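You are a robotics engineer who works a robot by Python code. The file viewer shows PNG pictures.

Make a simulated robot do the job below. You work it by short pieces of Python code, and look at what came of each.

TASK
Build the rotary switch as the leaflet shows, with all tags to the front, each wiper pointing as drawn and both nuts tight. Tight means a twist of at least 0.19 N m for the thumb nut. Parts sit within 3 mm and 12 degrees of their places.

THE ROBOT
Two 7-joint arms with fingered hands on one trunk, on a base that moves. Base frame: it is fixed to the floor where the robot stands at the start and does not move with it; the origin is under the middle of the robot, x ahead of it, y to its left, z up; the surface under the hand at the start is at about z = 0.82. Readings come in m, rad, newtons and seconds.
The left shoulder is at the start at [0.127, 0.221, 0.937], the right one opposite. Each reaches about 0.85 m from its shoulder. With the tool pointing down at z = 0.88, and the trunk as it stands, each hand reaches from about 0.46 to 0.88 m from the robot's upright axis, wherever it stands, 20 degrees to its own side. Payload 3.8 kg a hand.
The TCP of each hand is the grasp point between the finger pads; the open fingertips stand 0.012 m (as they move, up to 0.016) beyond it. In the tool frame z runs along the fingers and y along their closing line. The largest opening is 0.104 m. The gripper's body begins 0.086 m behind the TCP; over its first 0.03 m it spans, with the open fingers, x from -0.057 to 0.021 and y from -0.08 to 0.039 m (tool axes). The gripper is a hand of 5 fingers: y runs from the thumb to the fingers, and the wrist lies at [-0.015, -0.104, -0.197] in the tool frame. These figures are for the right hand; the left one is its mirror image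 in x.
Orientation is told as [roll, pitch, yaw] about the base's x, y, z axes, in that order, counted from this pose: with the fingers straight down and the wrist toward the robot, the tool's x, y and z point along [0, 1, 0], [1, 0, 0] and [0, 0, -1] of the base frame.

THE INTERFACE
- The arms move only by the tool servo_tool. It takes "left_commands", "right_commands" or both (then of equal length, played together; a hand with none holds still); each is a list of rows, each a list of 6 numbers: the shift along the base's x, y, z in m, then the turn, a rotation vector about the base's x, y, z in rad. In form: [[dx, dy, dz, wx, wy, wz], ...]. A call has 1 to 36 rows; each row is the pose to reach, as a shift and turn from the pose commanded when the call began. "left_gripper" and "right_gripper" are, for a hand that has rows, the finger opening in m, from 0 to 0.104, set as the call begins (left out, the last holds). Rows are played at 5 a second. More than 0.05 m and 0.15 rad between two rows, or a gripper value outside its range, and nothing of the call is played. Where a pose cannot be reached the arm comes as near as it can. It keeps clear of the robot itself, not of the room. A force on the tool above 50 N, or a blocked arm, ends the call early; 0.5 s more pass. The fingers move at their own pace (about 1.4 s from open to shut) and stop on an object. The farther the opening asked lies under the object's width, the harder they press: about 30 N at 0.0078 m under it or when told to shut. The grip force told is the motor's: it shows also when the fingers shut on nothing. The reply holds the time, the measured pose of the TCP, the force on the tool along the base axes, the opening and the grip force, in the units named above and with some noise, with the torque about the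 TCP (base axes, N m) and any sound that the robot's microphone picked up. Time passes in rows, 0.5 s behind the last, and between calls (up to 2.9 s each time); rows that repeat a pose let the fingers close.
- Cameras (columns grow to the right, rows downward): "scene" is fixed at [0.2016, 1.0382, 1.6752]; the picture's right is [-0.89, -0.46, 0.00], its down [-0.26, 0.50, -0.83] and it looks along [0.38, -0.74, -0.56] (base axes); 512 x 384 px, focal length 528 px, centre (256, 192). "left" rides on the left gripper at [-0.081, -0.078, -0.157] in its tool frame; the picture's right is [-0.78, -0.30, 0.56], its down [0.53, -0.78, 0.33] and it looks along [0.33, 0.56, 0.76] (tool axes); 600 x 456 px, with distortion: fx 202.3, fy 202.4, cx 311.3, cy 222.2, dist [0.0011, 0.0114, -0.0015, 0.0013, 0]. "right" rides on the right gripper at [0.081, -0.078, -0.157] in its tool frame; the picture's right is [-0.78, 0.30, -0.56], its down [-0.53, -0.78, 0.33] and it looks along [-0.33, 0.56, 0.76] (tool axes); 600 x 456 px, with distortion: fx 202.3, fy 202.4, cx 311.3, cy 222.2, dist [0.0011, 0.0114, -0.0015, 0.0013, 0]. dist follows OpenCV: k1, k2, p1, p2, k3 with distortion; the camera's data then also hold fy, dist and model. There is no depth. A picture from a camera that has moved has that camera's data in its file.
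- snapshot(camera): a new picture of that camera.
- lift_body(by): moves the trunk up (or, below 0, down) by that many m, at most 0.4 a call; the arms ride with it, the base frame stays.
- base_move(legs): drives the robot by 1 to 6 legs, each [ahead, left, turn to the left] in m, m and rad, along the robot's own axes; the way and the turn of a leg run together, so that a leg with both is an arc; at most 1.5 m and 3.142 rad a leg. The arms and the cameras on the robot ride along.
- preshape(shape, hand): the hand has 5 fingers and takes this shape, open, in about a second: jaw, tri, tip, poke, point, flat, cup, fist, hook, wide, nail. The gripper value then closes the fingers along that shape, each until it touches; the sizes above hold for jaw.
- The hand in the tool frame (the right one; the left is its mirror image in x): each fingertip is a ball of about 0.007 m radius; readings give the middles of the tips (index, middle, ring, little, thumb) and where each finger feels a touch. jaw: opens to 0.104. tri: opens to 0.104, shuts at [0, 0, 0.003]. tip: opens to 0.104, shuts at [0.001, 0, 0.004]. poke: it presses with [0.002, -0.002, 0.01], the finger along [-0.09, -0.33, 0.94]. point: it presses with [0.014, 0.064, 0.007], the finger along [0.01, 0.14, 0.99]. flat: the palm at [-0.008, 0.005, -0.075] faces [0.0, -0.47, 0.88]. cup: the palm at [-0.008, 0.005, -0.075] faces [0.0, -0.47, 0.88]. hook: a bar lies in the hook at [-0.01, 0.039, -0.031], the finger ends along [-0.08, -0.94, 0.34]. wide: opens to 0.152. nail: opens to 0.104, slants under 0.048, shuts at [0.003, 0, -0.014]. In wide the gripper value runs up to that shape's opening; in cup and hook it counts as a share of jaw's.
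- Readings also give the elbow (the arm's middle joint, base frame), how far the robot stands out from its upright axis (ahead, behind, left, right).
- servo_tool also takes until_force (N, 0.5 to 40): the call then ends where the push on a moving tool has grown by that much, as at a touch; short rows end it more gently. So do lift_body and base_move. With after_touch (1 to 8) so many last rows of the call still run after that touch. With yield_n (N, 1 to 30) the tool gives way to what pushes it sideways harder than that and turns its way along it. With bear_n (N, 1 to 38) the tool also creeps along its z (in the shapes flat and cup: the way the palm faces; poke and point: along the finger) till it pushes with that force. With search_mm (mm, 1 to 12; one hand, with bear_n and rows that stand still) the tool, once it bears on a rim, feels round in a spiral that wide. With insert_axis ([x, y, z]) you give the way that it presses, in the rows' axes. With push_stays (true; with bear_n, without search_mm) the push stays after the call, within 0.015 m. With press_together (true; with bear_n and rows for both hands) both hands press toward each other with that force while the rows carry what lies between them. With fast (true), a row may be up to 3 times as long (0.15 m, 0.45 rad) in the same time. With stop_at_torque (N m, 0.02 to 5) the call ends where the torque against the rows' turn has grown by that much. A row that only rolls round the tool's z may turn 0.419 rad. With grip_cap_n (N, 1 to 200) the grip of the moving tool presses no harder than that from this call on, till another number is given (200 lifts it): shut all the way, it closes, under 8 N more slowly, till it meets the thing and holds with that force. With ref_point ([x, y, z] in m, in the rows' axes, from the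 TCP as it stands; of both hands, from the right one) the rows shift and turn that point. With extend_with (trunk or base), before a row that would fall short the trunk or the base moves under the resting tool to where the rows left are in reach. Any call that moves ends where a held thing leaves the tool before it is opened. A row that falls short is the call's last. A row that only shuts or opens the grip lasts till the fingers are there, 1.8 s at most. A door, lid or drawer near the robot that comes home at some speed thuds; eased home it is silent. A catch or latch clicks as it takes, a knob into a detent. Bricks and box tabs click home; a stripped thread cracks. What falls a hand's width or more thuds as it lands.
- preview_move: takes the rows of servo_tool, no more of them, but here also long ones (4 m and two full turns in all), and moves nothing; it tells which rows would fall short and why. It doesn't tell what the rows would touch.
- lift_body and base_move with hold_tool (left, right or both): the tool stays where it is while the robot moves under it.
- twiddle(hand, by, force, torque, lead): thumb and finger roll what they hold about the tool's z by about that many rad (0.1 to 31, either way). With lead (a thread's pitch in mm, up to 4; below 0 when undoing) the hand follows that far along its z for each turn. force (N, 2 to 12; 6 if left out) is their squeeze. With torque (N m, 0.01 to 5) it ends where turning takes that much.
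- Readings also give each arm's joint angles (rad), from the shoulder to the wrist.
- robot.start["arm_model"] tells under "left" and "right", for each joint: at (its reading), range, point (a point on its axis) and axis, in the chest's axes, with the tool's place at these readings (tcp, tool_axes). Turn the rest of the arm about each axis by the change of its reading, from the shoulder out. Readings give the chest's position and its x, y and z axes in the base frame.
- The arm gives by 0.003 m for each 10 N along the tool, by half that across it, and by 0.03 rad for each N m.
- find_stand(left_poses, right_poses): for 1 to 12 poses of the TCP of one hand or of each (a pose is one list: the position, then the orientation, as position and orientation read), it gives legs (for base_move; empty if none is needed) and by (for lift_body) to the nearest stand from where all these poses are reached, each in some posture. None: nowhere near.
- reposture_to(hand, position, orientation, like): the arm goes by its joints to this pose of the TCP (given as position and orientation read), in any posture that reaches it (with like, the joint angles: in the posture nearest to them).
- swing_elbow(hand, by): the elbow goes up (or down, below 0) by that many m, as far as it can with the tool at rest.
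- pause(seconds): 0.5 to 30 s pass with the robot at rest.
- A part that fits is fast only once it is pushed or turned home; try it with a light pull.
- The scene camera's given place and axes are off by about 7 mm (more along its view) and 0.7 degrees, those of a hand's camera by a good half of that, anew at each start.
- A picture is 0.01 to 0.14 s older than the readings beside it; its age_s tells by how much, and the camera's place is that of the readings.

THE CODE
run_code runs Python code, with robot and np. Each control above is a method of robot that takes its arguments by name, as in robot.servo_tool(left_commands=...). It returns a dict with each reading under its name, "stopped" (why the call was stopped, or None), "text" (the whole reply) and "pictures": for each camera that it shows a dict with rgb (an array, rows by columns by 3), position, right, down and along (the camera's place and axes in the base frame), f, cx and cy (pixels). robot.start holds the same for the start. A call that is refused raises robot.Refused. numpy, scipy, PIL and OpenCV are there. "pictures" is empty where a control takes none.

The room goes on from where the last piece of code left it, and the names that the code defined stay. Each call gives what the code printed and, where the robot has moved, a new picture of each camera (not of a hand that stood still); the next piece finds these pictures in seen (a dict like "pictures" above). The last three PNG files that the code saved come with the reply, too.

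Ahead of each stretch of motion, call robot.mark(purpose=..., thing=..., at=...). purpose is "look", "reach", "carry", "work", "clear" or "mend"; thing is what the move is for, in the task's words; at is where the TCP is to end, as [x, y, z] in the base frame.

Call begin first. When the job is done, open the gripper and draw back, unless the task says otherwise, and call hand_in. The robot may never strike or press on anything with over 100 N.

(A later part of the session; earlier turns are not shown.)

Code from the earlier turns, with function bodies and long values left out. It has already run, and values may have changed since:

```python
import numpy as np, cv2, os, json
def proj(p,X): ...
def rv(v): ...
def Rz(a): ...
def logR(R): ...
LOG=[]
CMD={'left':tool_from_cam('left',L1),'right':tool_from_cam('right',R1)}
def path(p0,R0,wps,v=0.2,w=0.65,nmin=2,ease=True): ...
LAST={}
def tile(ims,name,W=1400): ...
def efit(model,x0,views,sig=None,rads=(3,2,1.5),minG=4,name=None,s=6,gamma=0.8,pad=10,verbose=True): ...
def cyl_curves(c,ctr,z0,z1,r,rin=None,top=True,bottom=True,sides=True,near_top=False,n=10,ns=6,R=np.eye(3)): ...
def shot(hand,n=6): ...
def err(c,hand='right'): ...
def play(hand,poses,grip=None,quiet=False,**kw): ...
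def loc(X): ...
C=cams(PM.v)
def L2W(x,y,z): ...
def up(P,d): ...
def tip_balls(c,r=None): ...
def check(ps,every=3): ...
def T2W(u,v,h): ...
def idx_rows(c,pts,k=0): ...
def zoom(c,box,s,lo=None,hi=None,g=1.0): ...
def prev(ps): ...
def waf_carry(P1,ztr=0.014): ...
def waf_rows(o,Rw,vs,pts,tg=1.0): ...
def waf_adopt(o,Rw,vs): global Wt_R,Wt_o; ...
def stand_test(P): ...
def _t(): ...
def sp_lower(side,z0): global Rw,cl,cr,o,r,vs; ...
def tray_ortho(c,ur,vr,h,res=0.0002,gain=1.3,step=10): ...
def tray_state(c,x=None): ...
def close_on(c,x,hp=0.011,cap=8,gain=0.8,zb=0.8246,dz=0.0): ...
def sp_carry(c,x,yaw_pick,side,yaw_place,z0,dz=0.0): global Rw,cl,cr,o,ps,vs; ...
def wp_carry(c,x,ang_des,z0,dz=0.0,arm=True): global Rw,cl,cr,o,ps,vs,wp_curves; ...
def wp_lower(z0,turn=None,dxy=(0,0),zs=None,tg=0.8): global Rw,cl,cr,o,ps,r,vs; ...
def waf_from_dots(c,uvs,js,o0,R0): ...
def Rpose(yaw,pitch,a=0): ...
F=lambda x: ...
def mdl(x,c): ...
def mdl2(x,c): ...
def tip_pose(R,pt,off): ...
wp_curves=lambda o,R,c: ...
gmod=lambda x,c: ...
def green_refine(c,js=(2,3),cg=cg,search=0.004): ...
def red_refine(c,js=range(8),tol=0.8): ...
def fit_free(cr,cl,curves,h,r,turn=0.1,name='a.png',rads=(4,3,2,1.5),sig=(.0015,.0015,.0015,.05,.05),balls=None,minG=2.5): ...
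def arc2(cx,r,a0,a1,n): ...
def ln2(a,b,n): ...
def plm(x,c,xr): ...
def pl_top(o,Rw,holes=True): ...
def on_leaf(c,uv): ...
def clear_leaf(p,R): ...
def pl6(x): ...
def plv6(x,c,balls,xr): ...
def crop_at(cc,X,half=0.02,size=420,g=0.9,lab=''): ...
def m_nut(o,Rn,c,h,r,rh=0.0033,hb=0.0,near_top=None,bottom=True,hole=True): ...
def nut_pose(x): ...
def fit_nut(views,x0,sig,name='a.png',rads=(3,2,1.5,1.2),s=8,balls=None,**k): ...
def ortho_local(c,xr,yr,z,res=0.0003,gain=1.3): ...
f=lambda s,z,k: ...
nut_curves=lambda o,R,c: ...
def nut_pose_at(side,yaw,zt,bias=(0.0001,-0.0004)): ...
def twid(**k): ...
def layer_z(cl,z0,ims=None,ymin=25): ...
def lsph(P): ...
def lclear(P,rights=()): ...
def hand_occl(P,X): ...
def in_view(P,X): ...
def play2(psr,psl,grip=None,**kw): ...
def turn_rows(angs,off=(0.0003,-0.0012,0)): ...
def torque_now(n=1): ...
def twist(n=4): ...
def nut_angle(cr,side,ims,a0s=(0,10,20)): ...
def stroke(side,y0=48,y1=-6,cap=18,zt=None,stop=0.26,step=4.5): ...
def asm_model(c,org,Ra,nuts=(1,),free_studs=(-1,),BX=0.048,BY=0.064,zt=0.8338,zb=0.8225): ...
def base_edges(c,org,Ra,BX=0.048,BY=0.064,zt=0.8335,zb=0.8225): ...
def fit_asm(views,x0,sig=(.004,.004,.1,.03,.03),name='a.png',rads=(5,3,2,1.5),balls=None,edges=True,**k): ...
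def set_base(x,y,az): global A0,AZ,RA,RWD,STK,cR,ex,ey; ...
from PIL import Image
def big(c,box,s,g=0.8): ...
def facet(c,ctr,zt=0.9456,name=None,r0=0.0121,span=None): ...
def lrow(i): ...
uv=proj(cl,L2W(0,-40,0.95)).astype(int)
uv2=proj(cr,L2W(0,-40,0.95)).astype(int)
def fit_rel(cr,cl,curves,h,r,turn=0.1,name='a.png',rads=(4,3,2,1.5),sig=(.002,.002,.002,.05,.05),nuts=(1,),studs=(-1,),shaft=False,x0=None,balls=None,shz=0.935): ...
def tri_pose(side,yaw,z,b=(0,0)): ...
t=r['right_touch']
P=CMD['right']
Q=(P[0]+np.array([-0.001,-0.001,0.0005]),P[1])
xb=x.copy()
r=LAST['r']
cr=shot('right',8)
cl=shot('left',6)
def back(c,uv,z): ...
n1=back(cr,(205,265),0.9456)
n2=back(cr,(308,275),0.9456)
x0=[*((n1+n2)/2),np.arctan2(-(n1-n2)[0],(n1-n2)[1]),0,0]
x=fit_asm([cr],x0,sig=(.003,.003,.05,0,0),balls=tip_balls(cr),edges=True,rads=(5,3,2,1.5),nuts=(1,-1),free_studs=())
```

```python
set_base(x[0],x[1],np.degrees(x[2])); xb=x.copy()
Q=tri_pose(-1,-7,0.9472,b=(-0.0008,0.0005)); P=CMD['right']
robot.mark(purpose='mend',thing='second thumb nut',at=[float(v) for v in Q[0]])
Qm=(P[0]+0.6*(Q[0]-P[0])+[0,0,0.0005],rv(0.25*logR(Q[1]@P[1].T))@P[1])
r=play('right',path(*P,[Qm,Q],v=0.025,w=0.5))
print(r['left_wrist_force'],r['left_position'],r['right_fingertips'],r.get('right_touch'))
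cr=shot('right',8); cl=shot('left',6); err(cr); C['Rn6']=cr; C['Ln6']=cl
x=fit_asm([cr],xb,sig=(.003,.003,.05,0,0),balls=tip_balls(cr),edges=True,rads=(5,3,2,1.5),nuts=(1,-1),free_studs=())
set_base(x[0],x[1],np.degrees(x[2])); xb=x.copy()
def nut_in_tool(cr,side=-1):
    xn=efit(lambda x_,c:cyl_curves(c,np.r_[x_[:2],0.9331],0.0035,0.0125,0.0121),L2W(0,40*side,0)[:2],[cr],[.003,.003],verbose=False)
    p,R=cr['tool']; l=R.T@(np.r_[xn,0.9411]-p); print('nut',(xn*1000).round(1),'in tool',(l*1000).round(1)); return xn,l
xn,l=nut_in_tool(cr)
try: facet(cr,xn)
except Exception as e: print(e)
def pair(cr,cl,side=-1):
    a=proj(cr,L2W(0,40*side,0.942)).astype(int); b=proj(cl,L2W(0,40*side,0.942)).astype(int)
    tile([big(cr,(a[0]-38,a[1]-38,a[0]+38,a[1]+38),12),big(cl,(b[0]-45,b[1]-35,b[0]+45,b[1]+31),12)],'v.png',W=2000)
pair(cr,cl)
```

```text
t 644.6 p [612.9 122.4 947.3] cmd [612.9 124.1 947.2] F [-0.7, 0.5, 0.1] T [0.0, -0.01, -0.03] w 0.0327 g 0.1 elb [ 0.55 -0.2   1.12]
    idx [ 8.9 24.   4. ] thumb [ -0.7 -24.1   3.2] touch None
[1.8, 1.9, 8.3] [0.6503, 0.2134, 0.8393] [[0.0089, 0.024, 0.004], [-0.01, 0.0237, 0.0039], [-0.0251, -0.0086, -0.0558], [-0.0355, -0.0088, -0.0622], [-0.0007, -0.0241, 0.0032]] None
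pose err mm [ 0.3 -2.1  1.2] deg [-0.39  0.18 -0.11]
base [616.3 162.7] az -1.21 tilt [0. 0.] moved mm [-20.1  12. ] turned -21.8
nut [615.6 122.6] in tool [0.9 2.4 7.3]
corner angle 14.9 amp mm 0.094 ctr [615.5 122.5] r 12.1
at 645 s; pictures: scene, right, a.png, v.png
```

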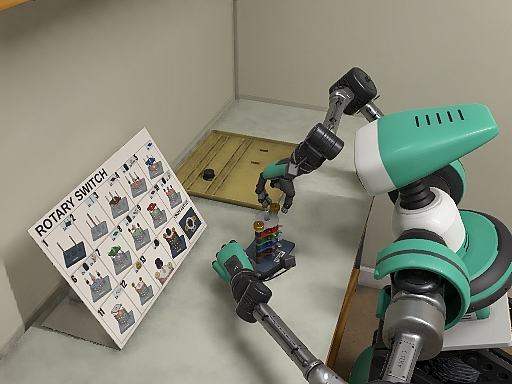

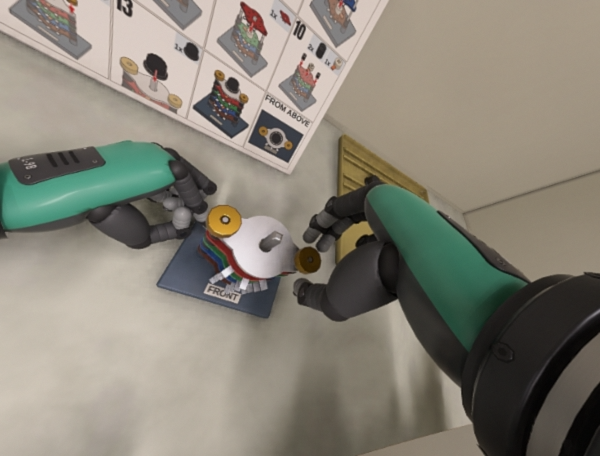

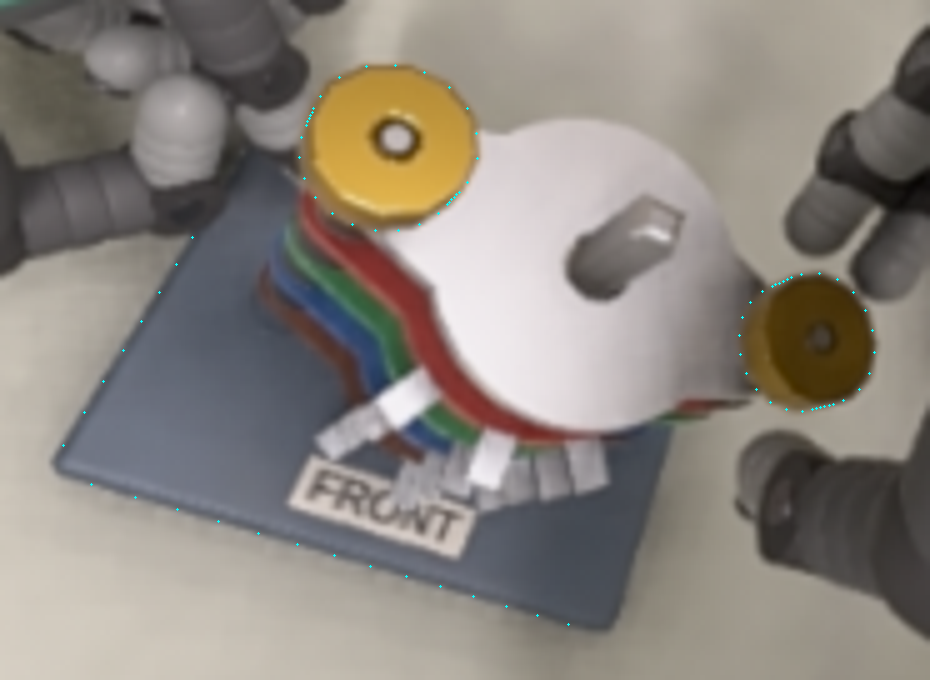

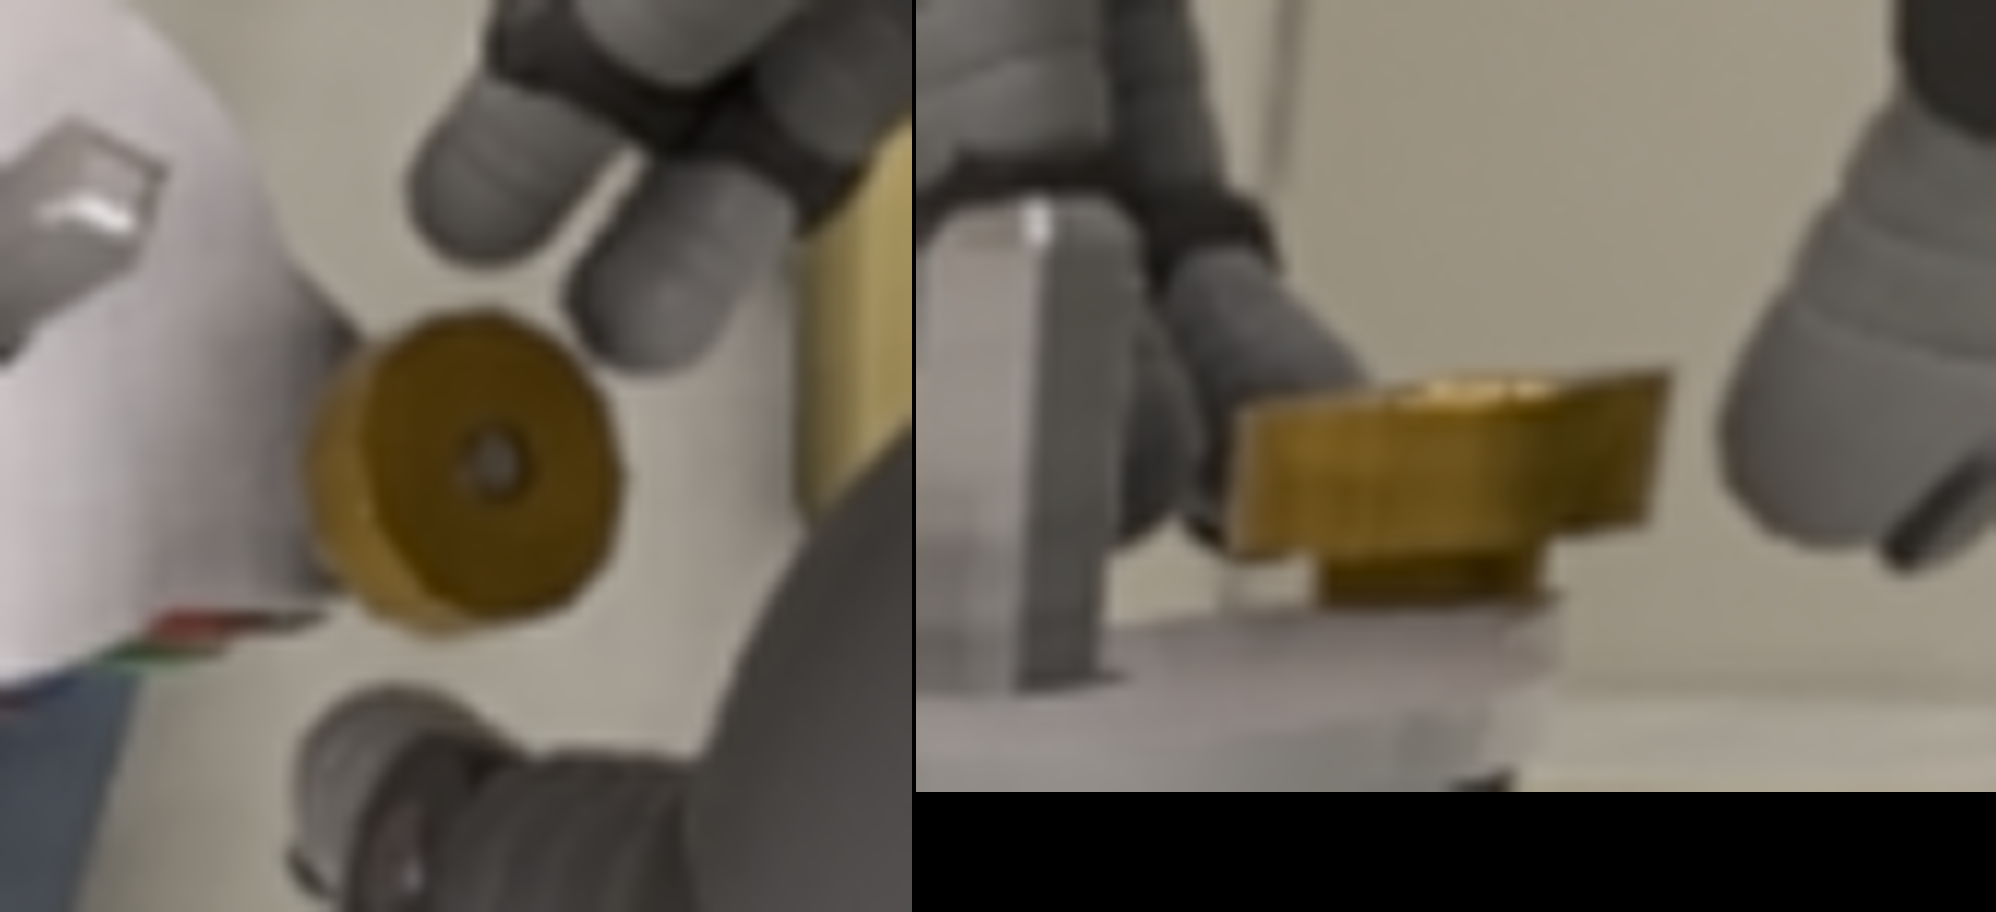

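```python
print(LAST['r'].get('left_still pressing with'))
def lpress(n,k=4):
    r=robot.servo_tool(left_commands=[[0.0]*6]*k,bear_n=n,push_stays=True,insert_axis=[0,0,-1])
    LOG.append({k_:v for k_,v in r.items() if k_!='pictures'}); LAST['r']=r
    print('left',r['left_position'],r.get('left_mean force'),r['left_wrist_force'],r.get('left_still pressing with'),r.get('left_touch',[None])[0],'| right F',r['right_wrist_force'],r['stopped']); return r
robot.mark(purpose='mend',thing='base of the rotary switch',at=[float(v) for v in CMD['right'][0]])
lpress(3)
P=CMD['right']; Q=(P[0]+P[1]@np.array([0.0013,0.0016,0.0008]),P[1])
r=play('right',[Q]*6,grip=0.0,grip_cap_n=7)
print(r['right_fingertips'],r['left_wrist_force'])
cr=shot('right',6); cl=shot('left',6); err(cr); pair(cr,cl)
```

```text
15
left [0.649, 0.2116, 0.8429] [-0.55, -2.14, 8.54] [-0.7, 0.6, 3.9] 3 [0.003, -0.0017, 0.0083] | right F [-0.8, -0.4, -0.8] None
t 648.4 p [616.2 125.7 945.3] cmd [614.6 125.1 946.4] F [0.72, 0.26, 0.02] T [0.0, -0.04, 0.02] w 0.0167 g 7.4 elb [ 0.55 -0.2   1.12]
    idx [ 9.1 12.6  3.6] thumb [ -0.1 -18.1   2.8] touch [[0.0067, 0.008, 0.0037], [-0.0065, 0.0111, 0.0036], None, None, [0.0011, -0.0129, 0.0028]]
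[[0.0091, 0.0126, 0.0036], [-0.0087, 0.0151, 0.0042], [-0.025, -0.006, -0.0631], [-0.0366, -0.0064, -0.0689], [-0.0001, -0.0181, 0.0028]] [-1.5, -0.9, 3.4]
pose err mm [ 0.8 -0.6  0.6] deg [-0.33  0.08  0.02]
at 648 s; pictures: scene, right, v.png
```

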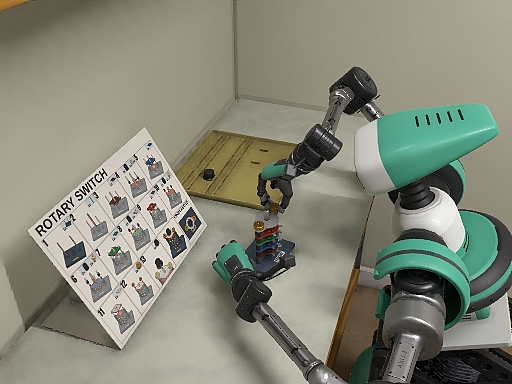

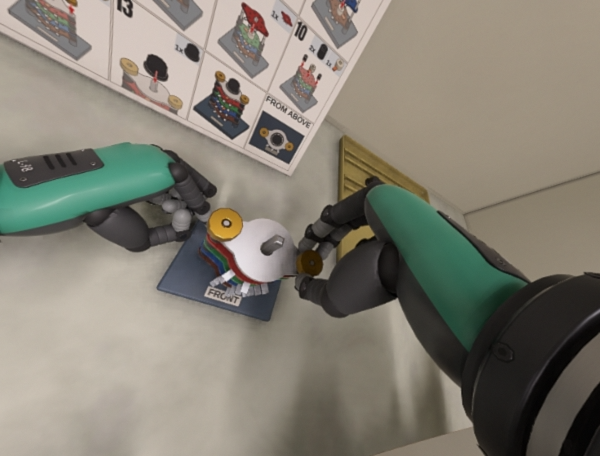

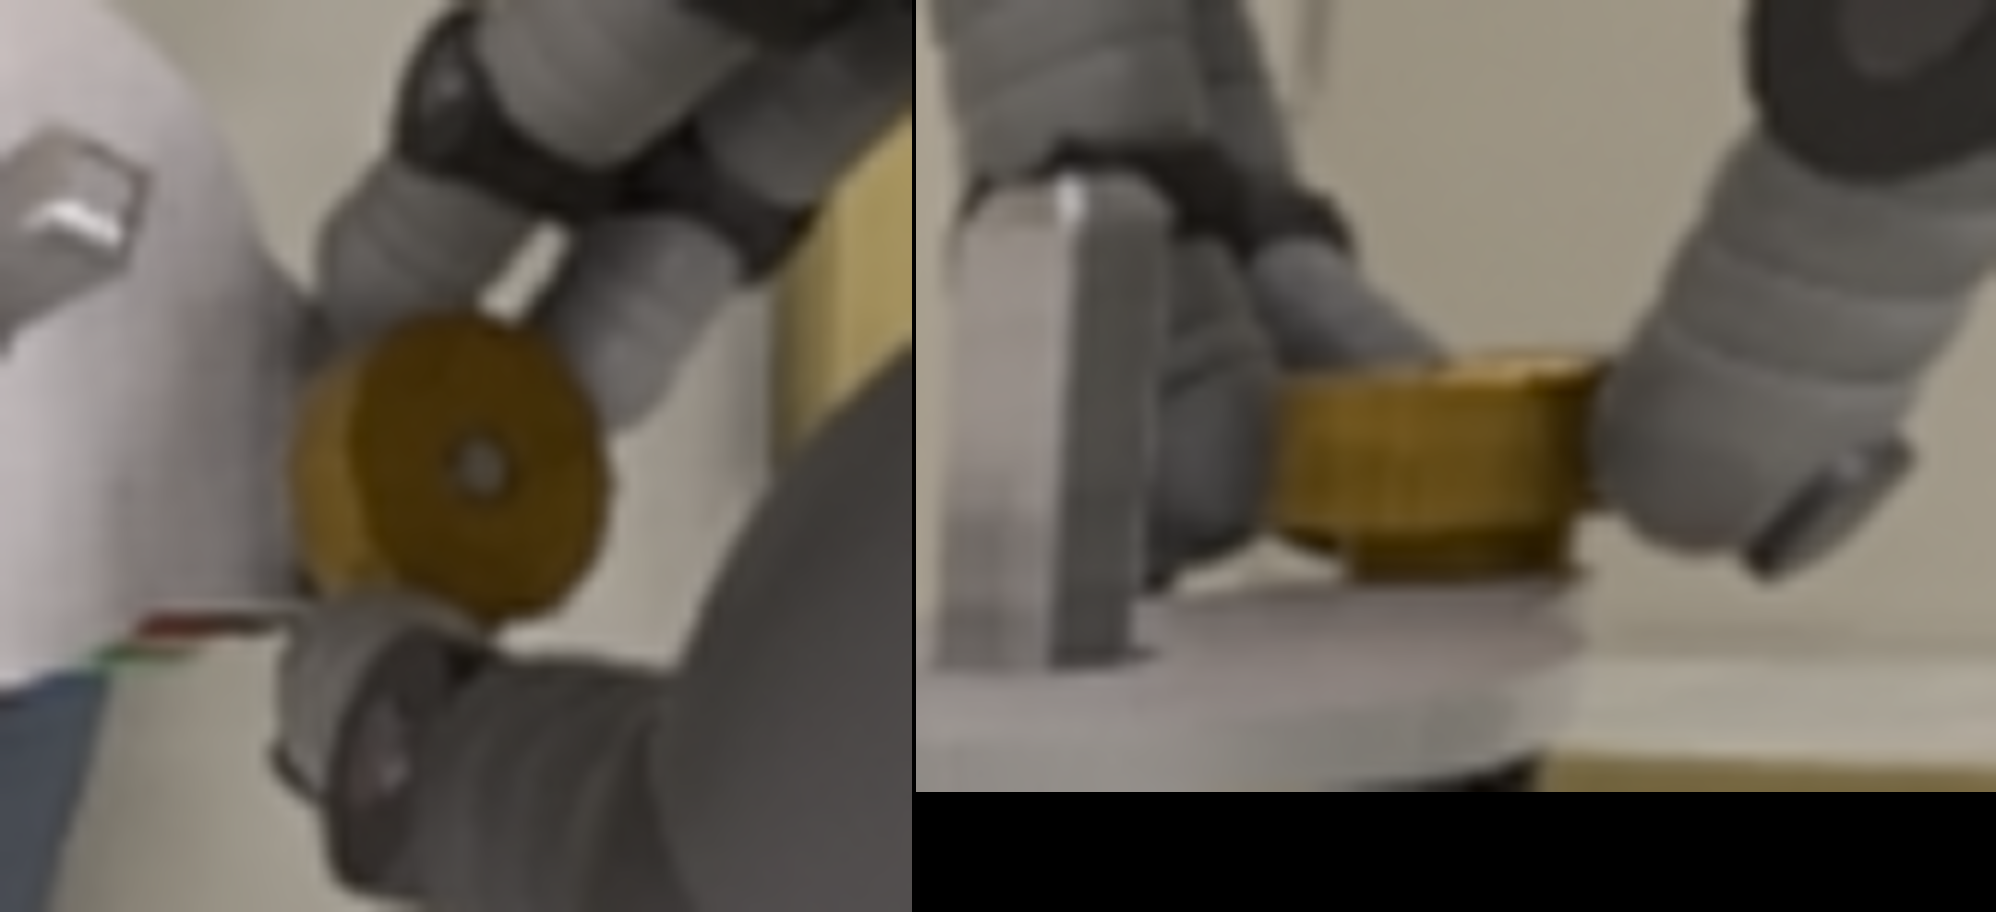

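```python
pv=cl['tool'][0]+cl['tool'][1]@np.array([0.003,-0.001,0.0085]); print(pv,loc(pv))
def arc_rows(angs):
    P=CMD['right']; c0=np.r_[pv[:2],P[0][2]]; return [(c0+Rz(a)@(P[0]-c0),Rz(a)@P[1]) for a in angs]
print(arc_rows([19])[0][0])
robot.mark(purpose='mend',thing='rotary switch',at=[float(v) for v in arc_rows([19])[0][0]])
r=play('right',arc_rows([0.8,2.2,3.8,5.4,7]),until_force=4.5); print(r['stopped'],r['left_wrist_force'],r['left_position'])
cr=shot('right',6); cl=shot('left',6); err(cr)
def xrot(xb,a):
    q=pv[:2]+Rz(a)[:2,:2]@(xb[:2]-pv[:2]); return np.r_[q,xb[2]+np.radians(a),0,0]
x=fit_asm([cr],xrot(xb,6),sig=(.003,.003,.05,.02,.02),balls=tip_balls(cr),edges=True,rads=(5,3,2,1.5),nuts=(1,),free_studs=())
tile([big(cl,(290,90,480,360),4)],'v.png',W=2000)
```

```text
[0.6526 0.2094 0.8321] [ 35.3  47.5 832.1]
[0.6441 0.1174 0.9464]
t 649.6 p [616.8 124.7 945.7] cmd [618.3 123.6 946.4] F [-0.4, 2.6, -0.5] T [-0.02, 0.04, -0.02] w 0.0152 g 7.1 elb [ 0.55 -0.21  1.12]
    idx [ 9.1 12.1  4.2] thumb [  0.1 -19.2   3.1] touch [[0.0059, 0.007, 0.0036], [-0.0071, 0.0083, 0.0031], None, None, [0.0015, -0.0138, 0.003]]
    >> stopped in row 4 (right hand): the force on the tool changed by as much as was asked; the commanded pose now lies on the row's line, as far along as the tool got
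stopped in row 4 (right hand): the force on the tool changed by as much as was asked; the commanded pose now lies on the row's line, as far along as the tool got [-0.5, -1.0, 3.6] [0.6492, 0.2132, 0.8413]
pose err mm [-1.9  1.8  0.5] deg [-0.11  0.15  0.95]
base [621.8 156.9] az 6.25 tilt [1.11 1.16] moved mm [-14.6   6.2] turned -14.3
at 650 s; pictures: scene, right, a.png, v.png
```

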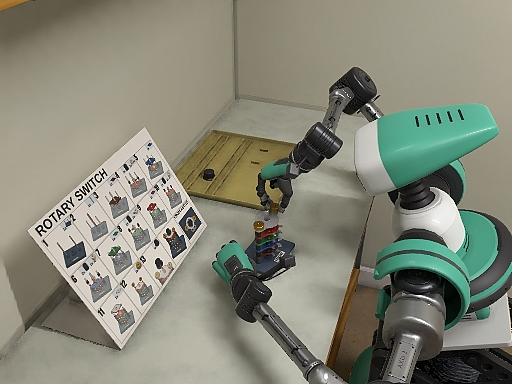

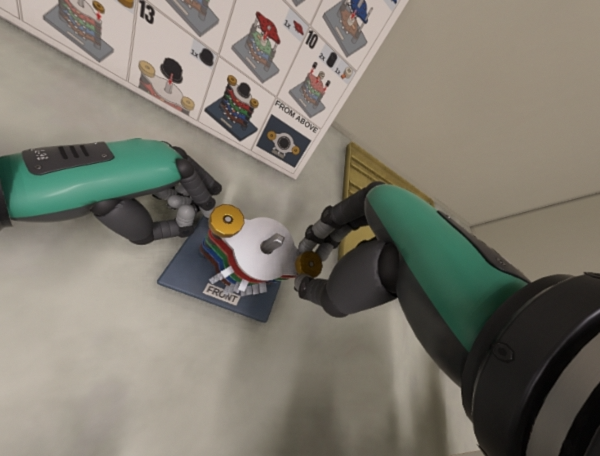

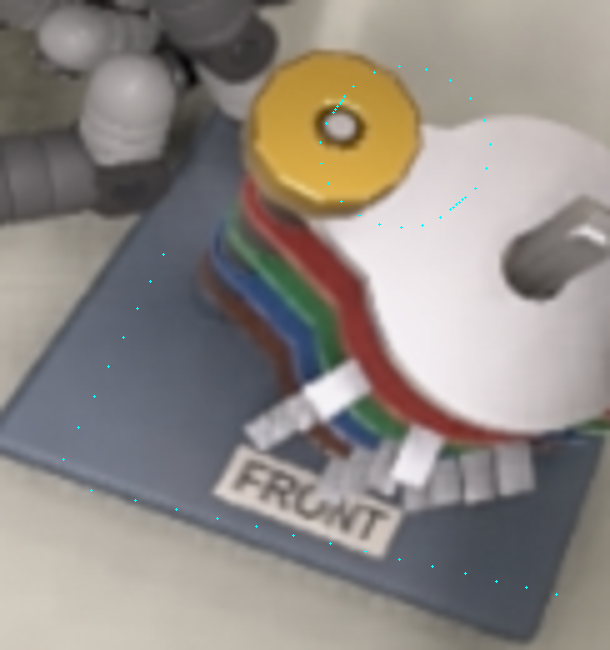

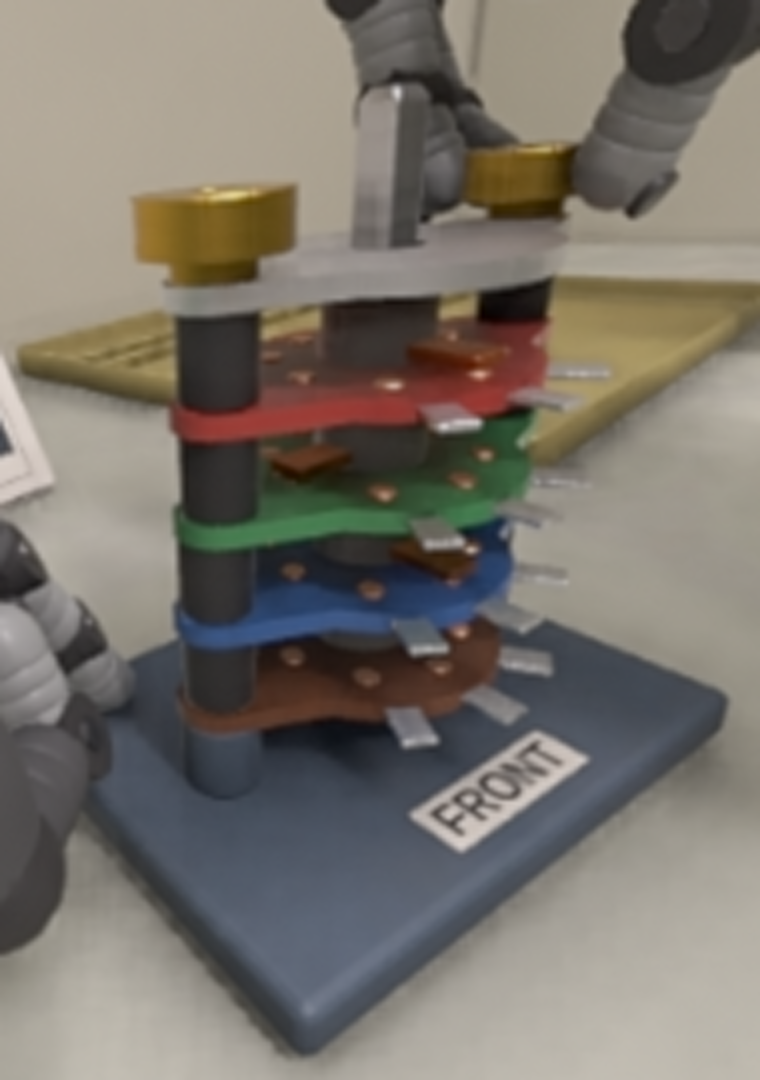

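```python
x=fit_asm([cr],xb,sig=(.003,.003,.05,0,0),balls=tip_balls(cr),edges=True,rads=(5,3,2,1.5),nuts=(1,),free_studs=(),name=None)
robot.mark(purpose='work',thing='second thumb nut',at=[float(v) for v in CMD['right'][0]])
lpress(20,k=6)
twist(2); r=LAST['r']; print(r['left_mean force'],r['right_fingertips'],r['right_touch'],r['right_width'])
cr=shot('right',6); cl=shot('left',6); err(cr); pair(cr,cl)
```

```text
base [615.4 165.2] az -1.3 tilt [0. 0.] moved mm [-21.1  14.5] turned -21.9
left [0.6494, 0.2129, 0.8394] [-2.14, -0.42, 16.84] [-2.7, 0.1, 19.0] 20 [0.0036, 0.0039, 0.0094] | right F [1.5, 4.0, 1.2] None
torque [-0.02 -0.06] mean [ 0.005 -0.02  -0.04 ] F [0.69, 4.19, 0.04] g 6.9 [[9.2, 13.0, 4.9], [-1.2, -19.0, 2.8]]
[-0.7, -0.89, 19.33] [[0.0092, 0.013, 0.0049], [-0.0084, 0.0137, 0.0033], [-0.0251, -0.004, -0.0656], [-0.0367, -0.0065, -0.0698], [-0.0012, -0.019, 0.0028]] [[0.0075, 0.0089, 0.0055], [-0.0073, 0.0082, 0.0029], None, None, [0.0003, -0.013, 0.0028]] 0.016
pose err mm [-2.5  0.9  1.5] deg [-0.12  0.15  1.26]
at 652 s; pictures: scene, v.png
```

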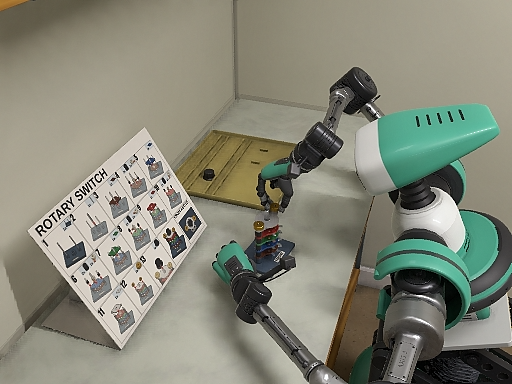

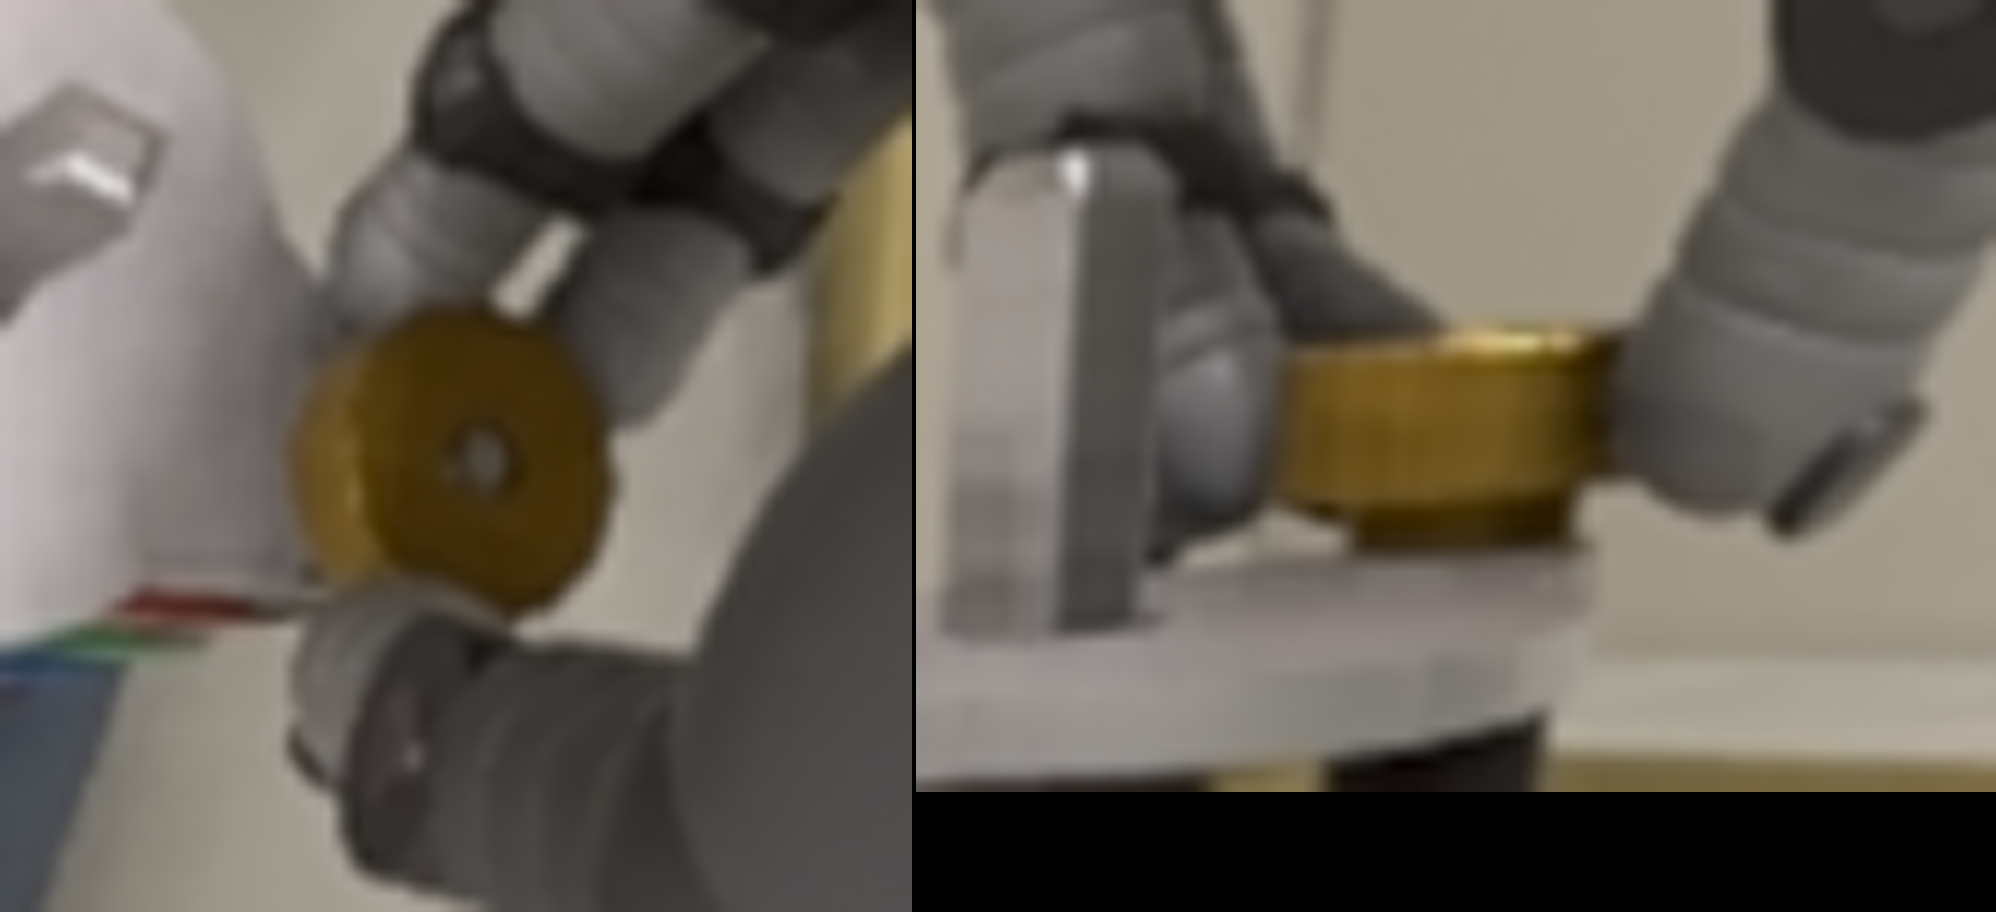

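```python
CMD['right']=(CMD['right'][0]+np.array([-0.002,0.0003,0]),Rz(1.2)@CMD['right'][1])
def turn_step(a,d=(0,0,0),off=(0.0002,-0.0008,0),pre=0,step=4.0,**k):
    n=max(2,int(np.ceil(a/step))); d=np.array(d,float); P=CMD['right']
    rows=[(P[0]+d,P[1])]*pre+[(q[0]+d,q[1]) for q in turn_rows(-np.linspace(0,a,n+1)[1:],off=off)]
    r=play('right',rows,**k); ft=np.array(r['right_fingertips'])[[0,1,4]]*1000
    print('yaw',round(np.degrees(r['right_orientation'][2]),1),'tips',ft.round(1).tolist(),'left',r['left_wrist_force'],r['stopped']); return r
r=turn_step(13,d=(0,0.001,0.0003),pre=2,grip=0.0,grip_cap_n=11,stop_at_torque=0.28)
twist(2)
cr=shot('right',4); cl=shot('left',4); pair(cr,cl)
```

```text
t 654.1 p [616.2 124.2 945.6] cmd [616.3 124.7 946.7] F [1.8, 2.5, -0.3] T [0.03, -0.03, 0.11] w 0.0152 g 9.4 elb [ 0.55 -0.19  1.12]
    idx [ 9.1 11.9  5.4] thumb [ -3.3 -18.3   3.2] touch [[0.0061, 0.0081, 0.0051], [-0.0061, 0.0098, 0.0037], None, None, [-0.0022, -0.0131, 0.0022]]
yaw -16.0 tips [[9.1, 11.9, 5.4], [-8.4, 13.7, 3.3], [-3.3, -18.3, 3.2]] left [0.5, -4.5, 20.5] None
torque [0.06 0.05] mean [ 0.015 -0.01   0.055] F [0.46, 1.33, -0.07] g 10.8 [[9.9, 11.6, 5.6], [-3.3, -18.6, 2.8]]
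at 655 s; pictures: scene, right, v.png
```

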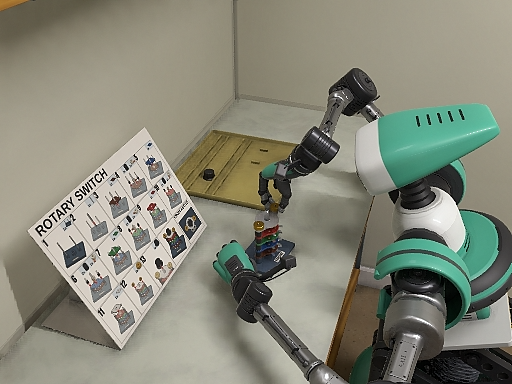

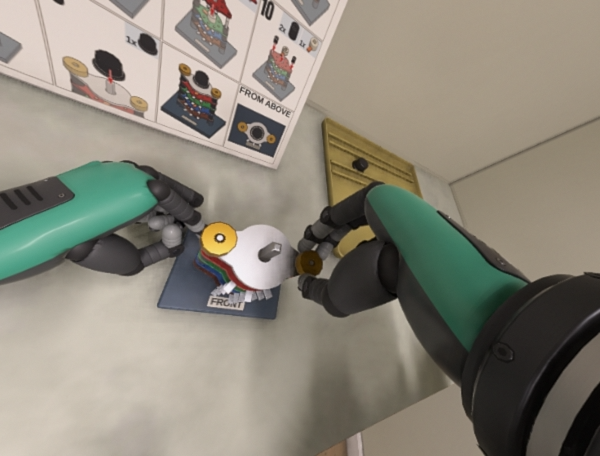

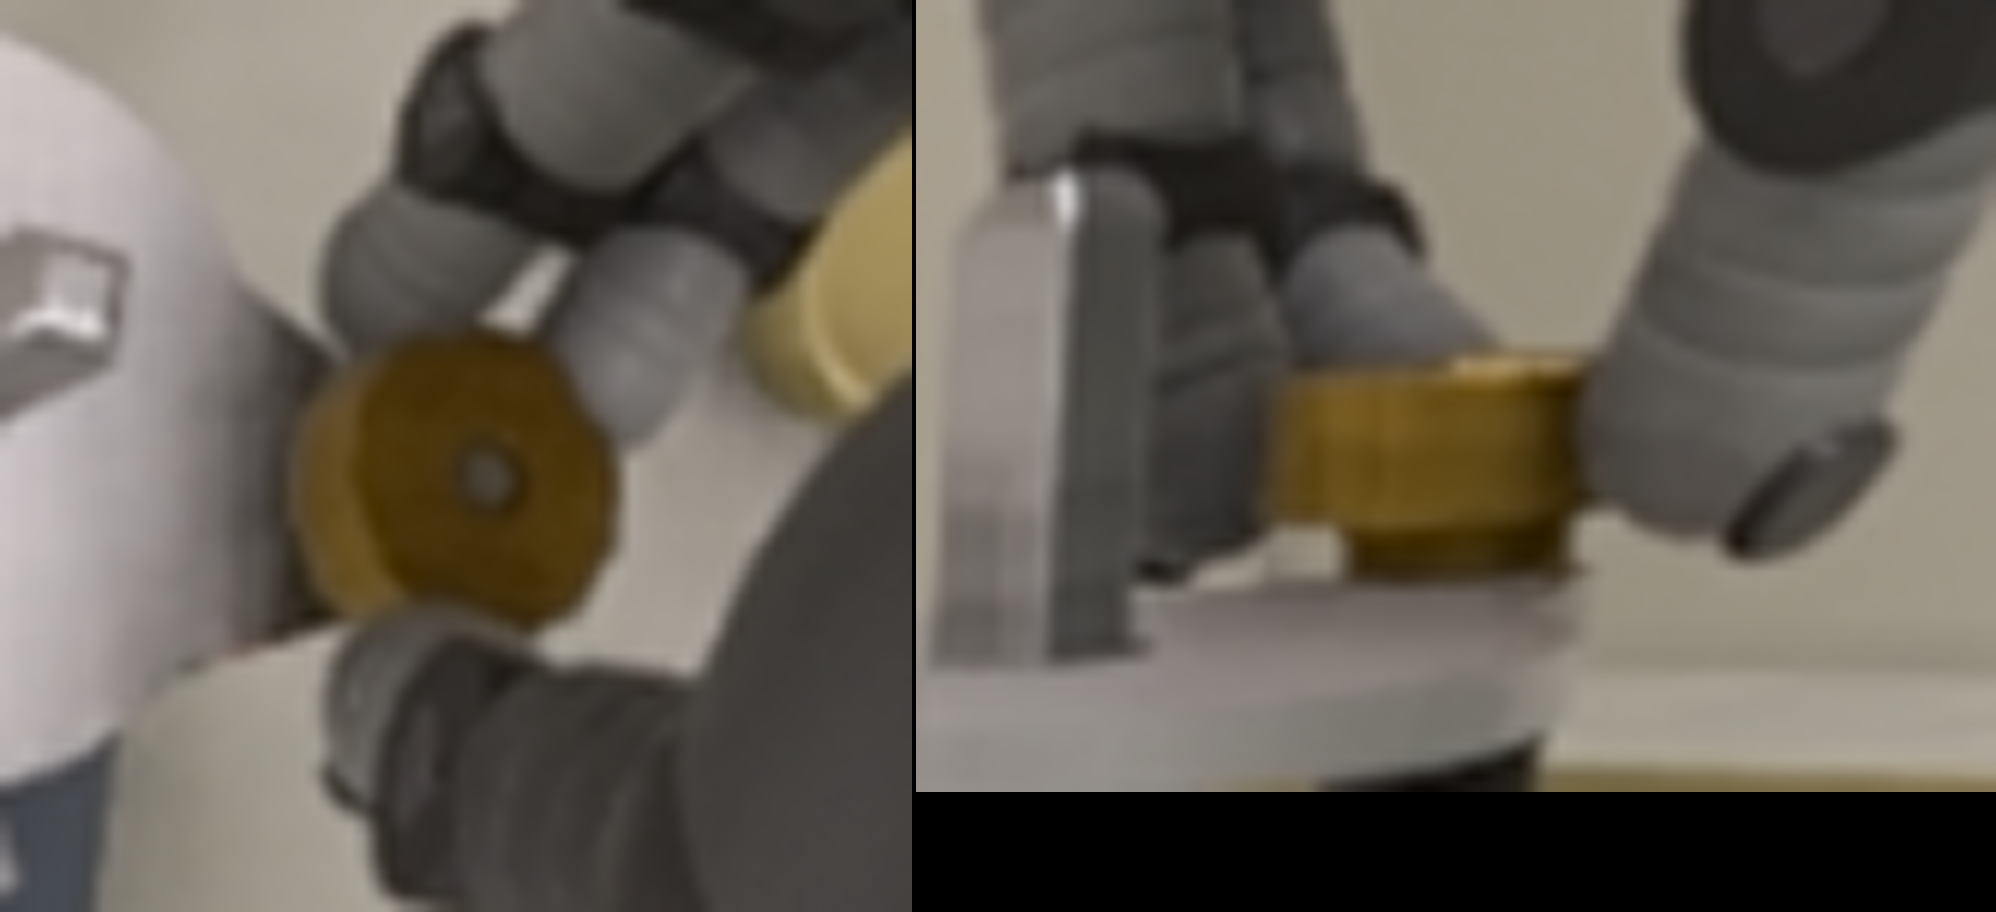

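```python
print(prev(turn_rows([-5,-10,-13,-16])))
r=turn_step(13,stop_at_torque=0.22)
twist(2); print(LAST['r']['right_touch'])
cr=shot('right',4); cl=shot('left',4); pair(cr,cl)
x=fit_asm([cr],xb,sig=(.003,.003,.05,0,0),balls=tip_balls(cr),edges=True,rads=(3,2,1.5),nuts=(1,),free_studs=(),name=None)
```

```text
every row is in reach
t 656.2 p [615.8 121.8 947.1] cmd [616.1 124.6 946.7] F [-0.1, 0.8, 0.5] T [-0.01, -0.03, 0.14] w 0.0146 g 10.9 elb [ 0.54 -0.17  1.13]
    idx [ 8.6 12.   3.8] thumb [ -2.1 -18.9   3.6] touch [[0.0074, 0.0089, 0.0041], [-0.0056, 0.0099, 0.003], None, None, [-0.0001, -0.0139, 0.003]]
yaw -28.6 tips [[8.6, 12.0, 3.8], [-8.2, 13.0, 3.1], [-2.1, -18.9, 3.6]] left [1.2, -4.3, 20.2] None
torque [0.14 0.12] mean [ 0.015 -0.01   0.13 ] F [0.76, 0.61, 0.18] g 11.2 [[8.6, 12.0, 3.8], [-1.3, -19.5, 2.7]]
[[0.0072, 0.0092, 0.004], [-0.0051, 0.0102, 0.003], None, None, [-0.0003, -0.014, 0.003]]
base [614.6 164. ] az -1.28 tilt [0. 0.] moved mm [-21.8  13.3] turned -21.9
at 657 s; pictures: scene, right, v.png
```

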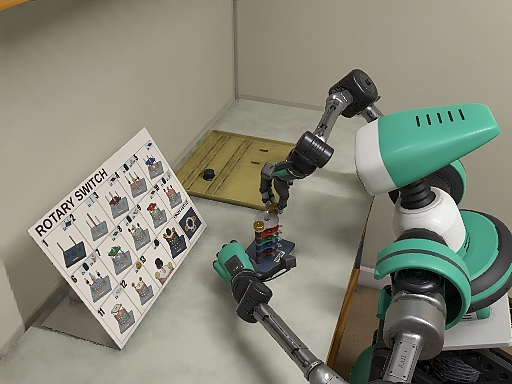

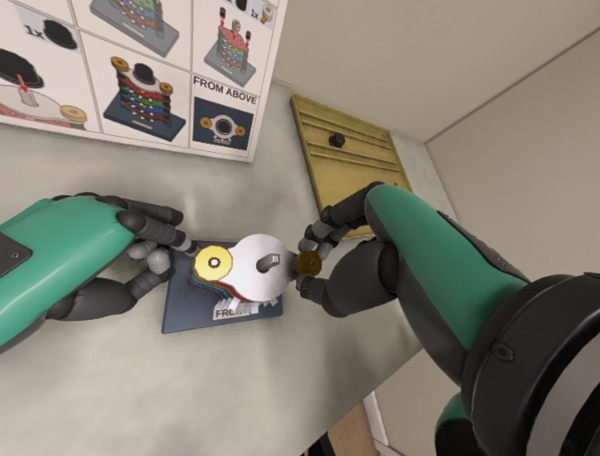

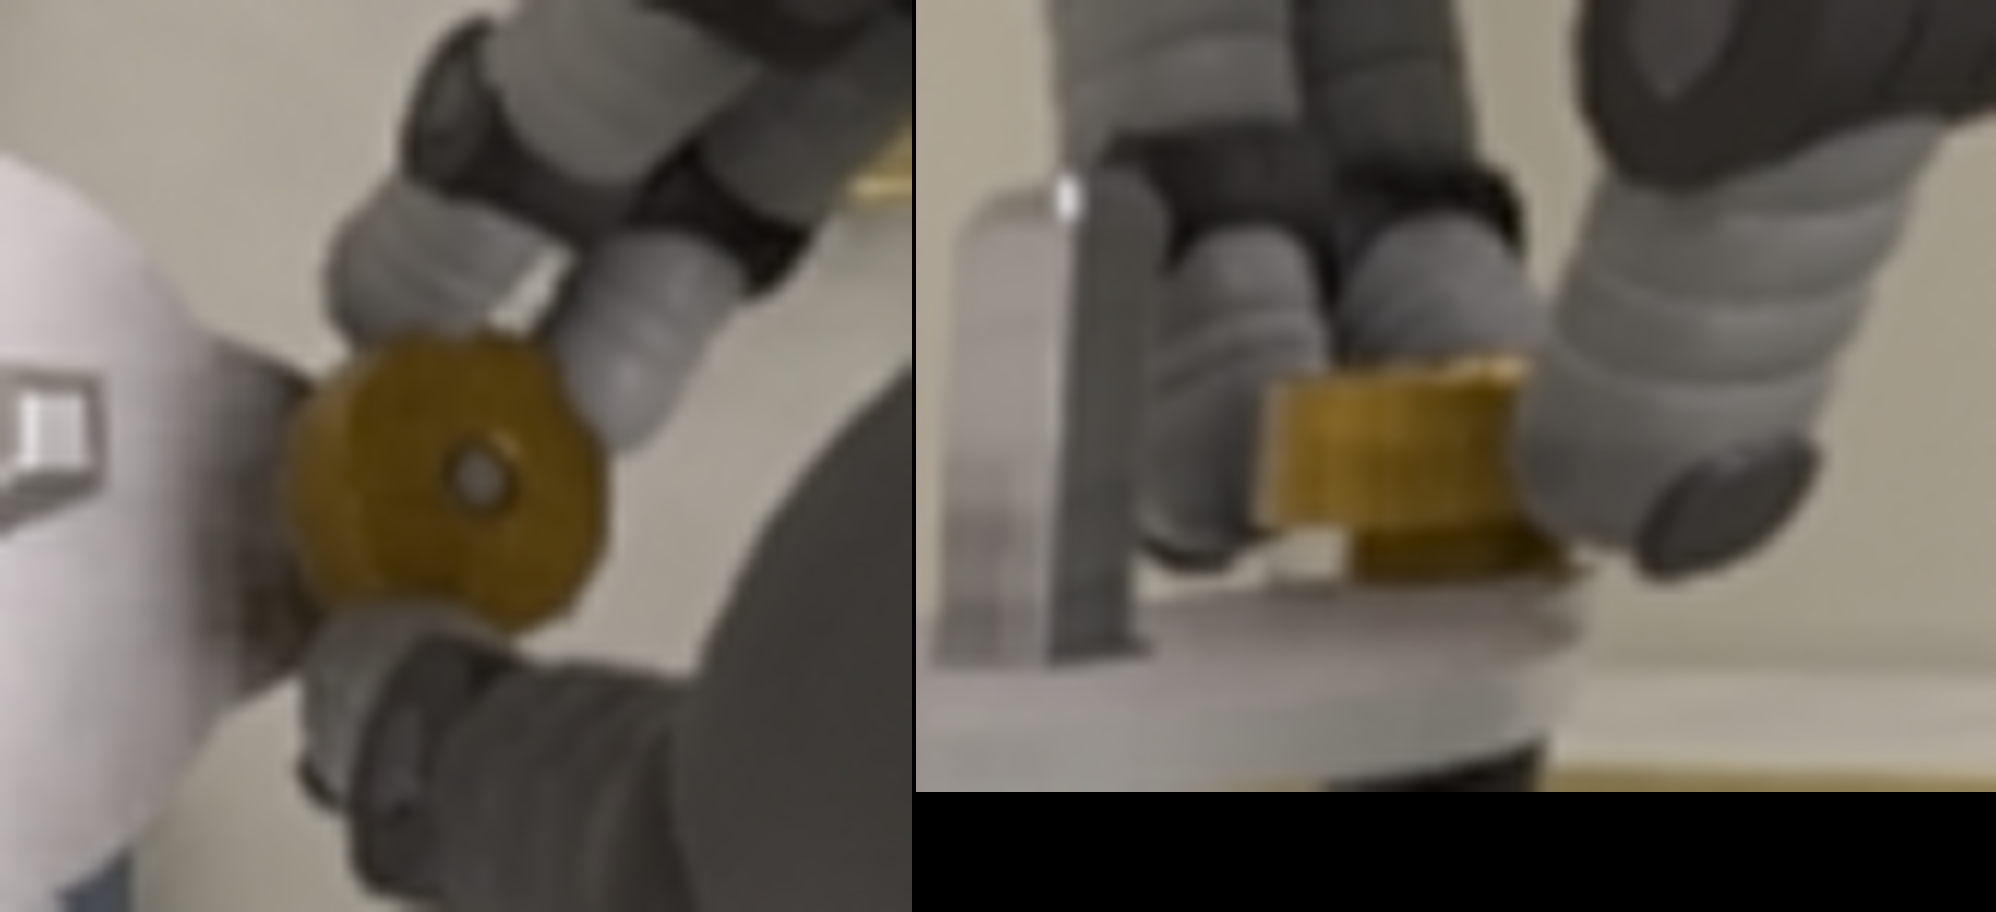

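```python
rows=turn_rows([-4,-8,-12,-16,-20,-24,-28]); check(rows); print(lclear(CMD['left'],rows), LAST['r']['right_joint angles'])
t=prev(rows[:4])
if t.startswith('every'):
    r=turn_step(14,stop_at_torque=0.15)
    twist(3); print(LAST['r']['right_touch'])
    cr=shot('right',4); cl=shot('left',4); pair(cr,cl)
```

```text
rows 7 min clear 0.110 min margin 0.00 max err 0.0000 end q [ 2.88 -0.04 -1.8   1.45  2.08 -2.01  2.45] elbow [ 0.51 -0.12  1.15]
every row is in reach
(np.float64(0.015), np.float64(0.009), np.float64(0.084)) [2.766, 0.131, -1.609, 1.691, 1.782, -1.922, 2.124]
t 658.3 p [616.1 121.8 946.9] cmd [616.  124.4 946.7] F [2.4, 1.9, -0.1] T [0.02, -0.02, 0.13] w 0.0145 g 10.4 elb [ 0.54 -0.15  1.13]
    idx [10.2 11.1  4.2] thumb [  4.9 -17.8   3.2] touch [[0.0073, 0.0076, 0.0048], [-0.0065, 0.0089, 0.0035], None, None, [0.0034, -0.0132, 0.0032]]
yaw -42.8 tips [[10.2, 11.1, 4.2], [-8.2, 13.0, 3.1], [4.9, -17.8, 3.2]] left [0.8, -4.8, 21.8] None
torque [0.07 0.05 0.  ] mean [ 0.017 -0.03   0.04 ] F [4.77, 3.24, -0.47] g 11.6 [[8.6, 10.9, 3.7], [1.8, -17.8, 2.2]]
[[0.0059, 0.0079, 0.0038], [-0.0063, 0.0096, 0.003], None, None, [0.0011, -0.0139, 0.0031]]
at 660 s; pictures: scene, right, v.png
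```

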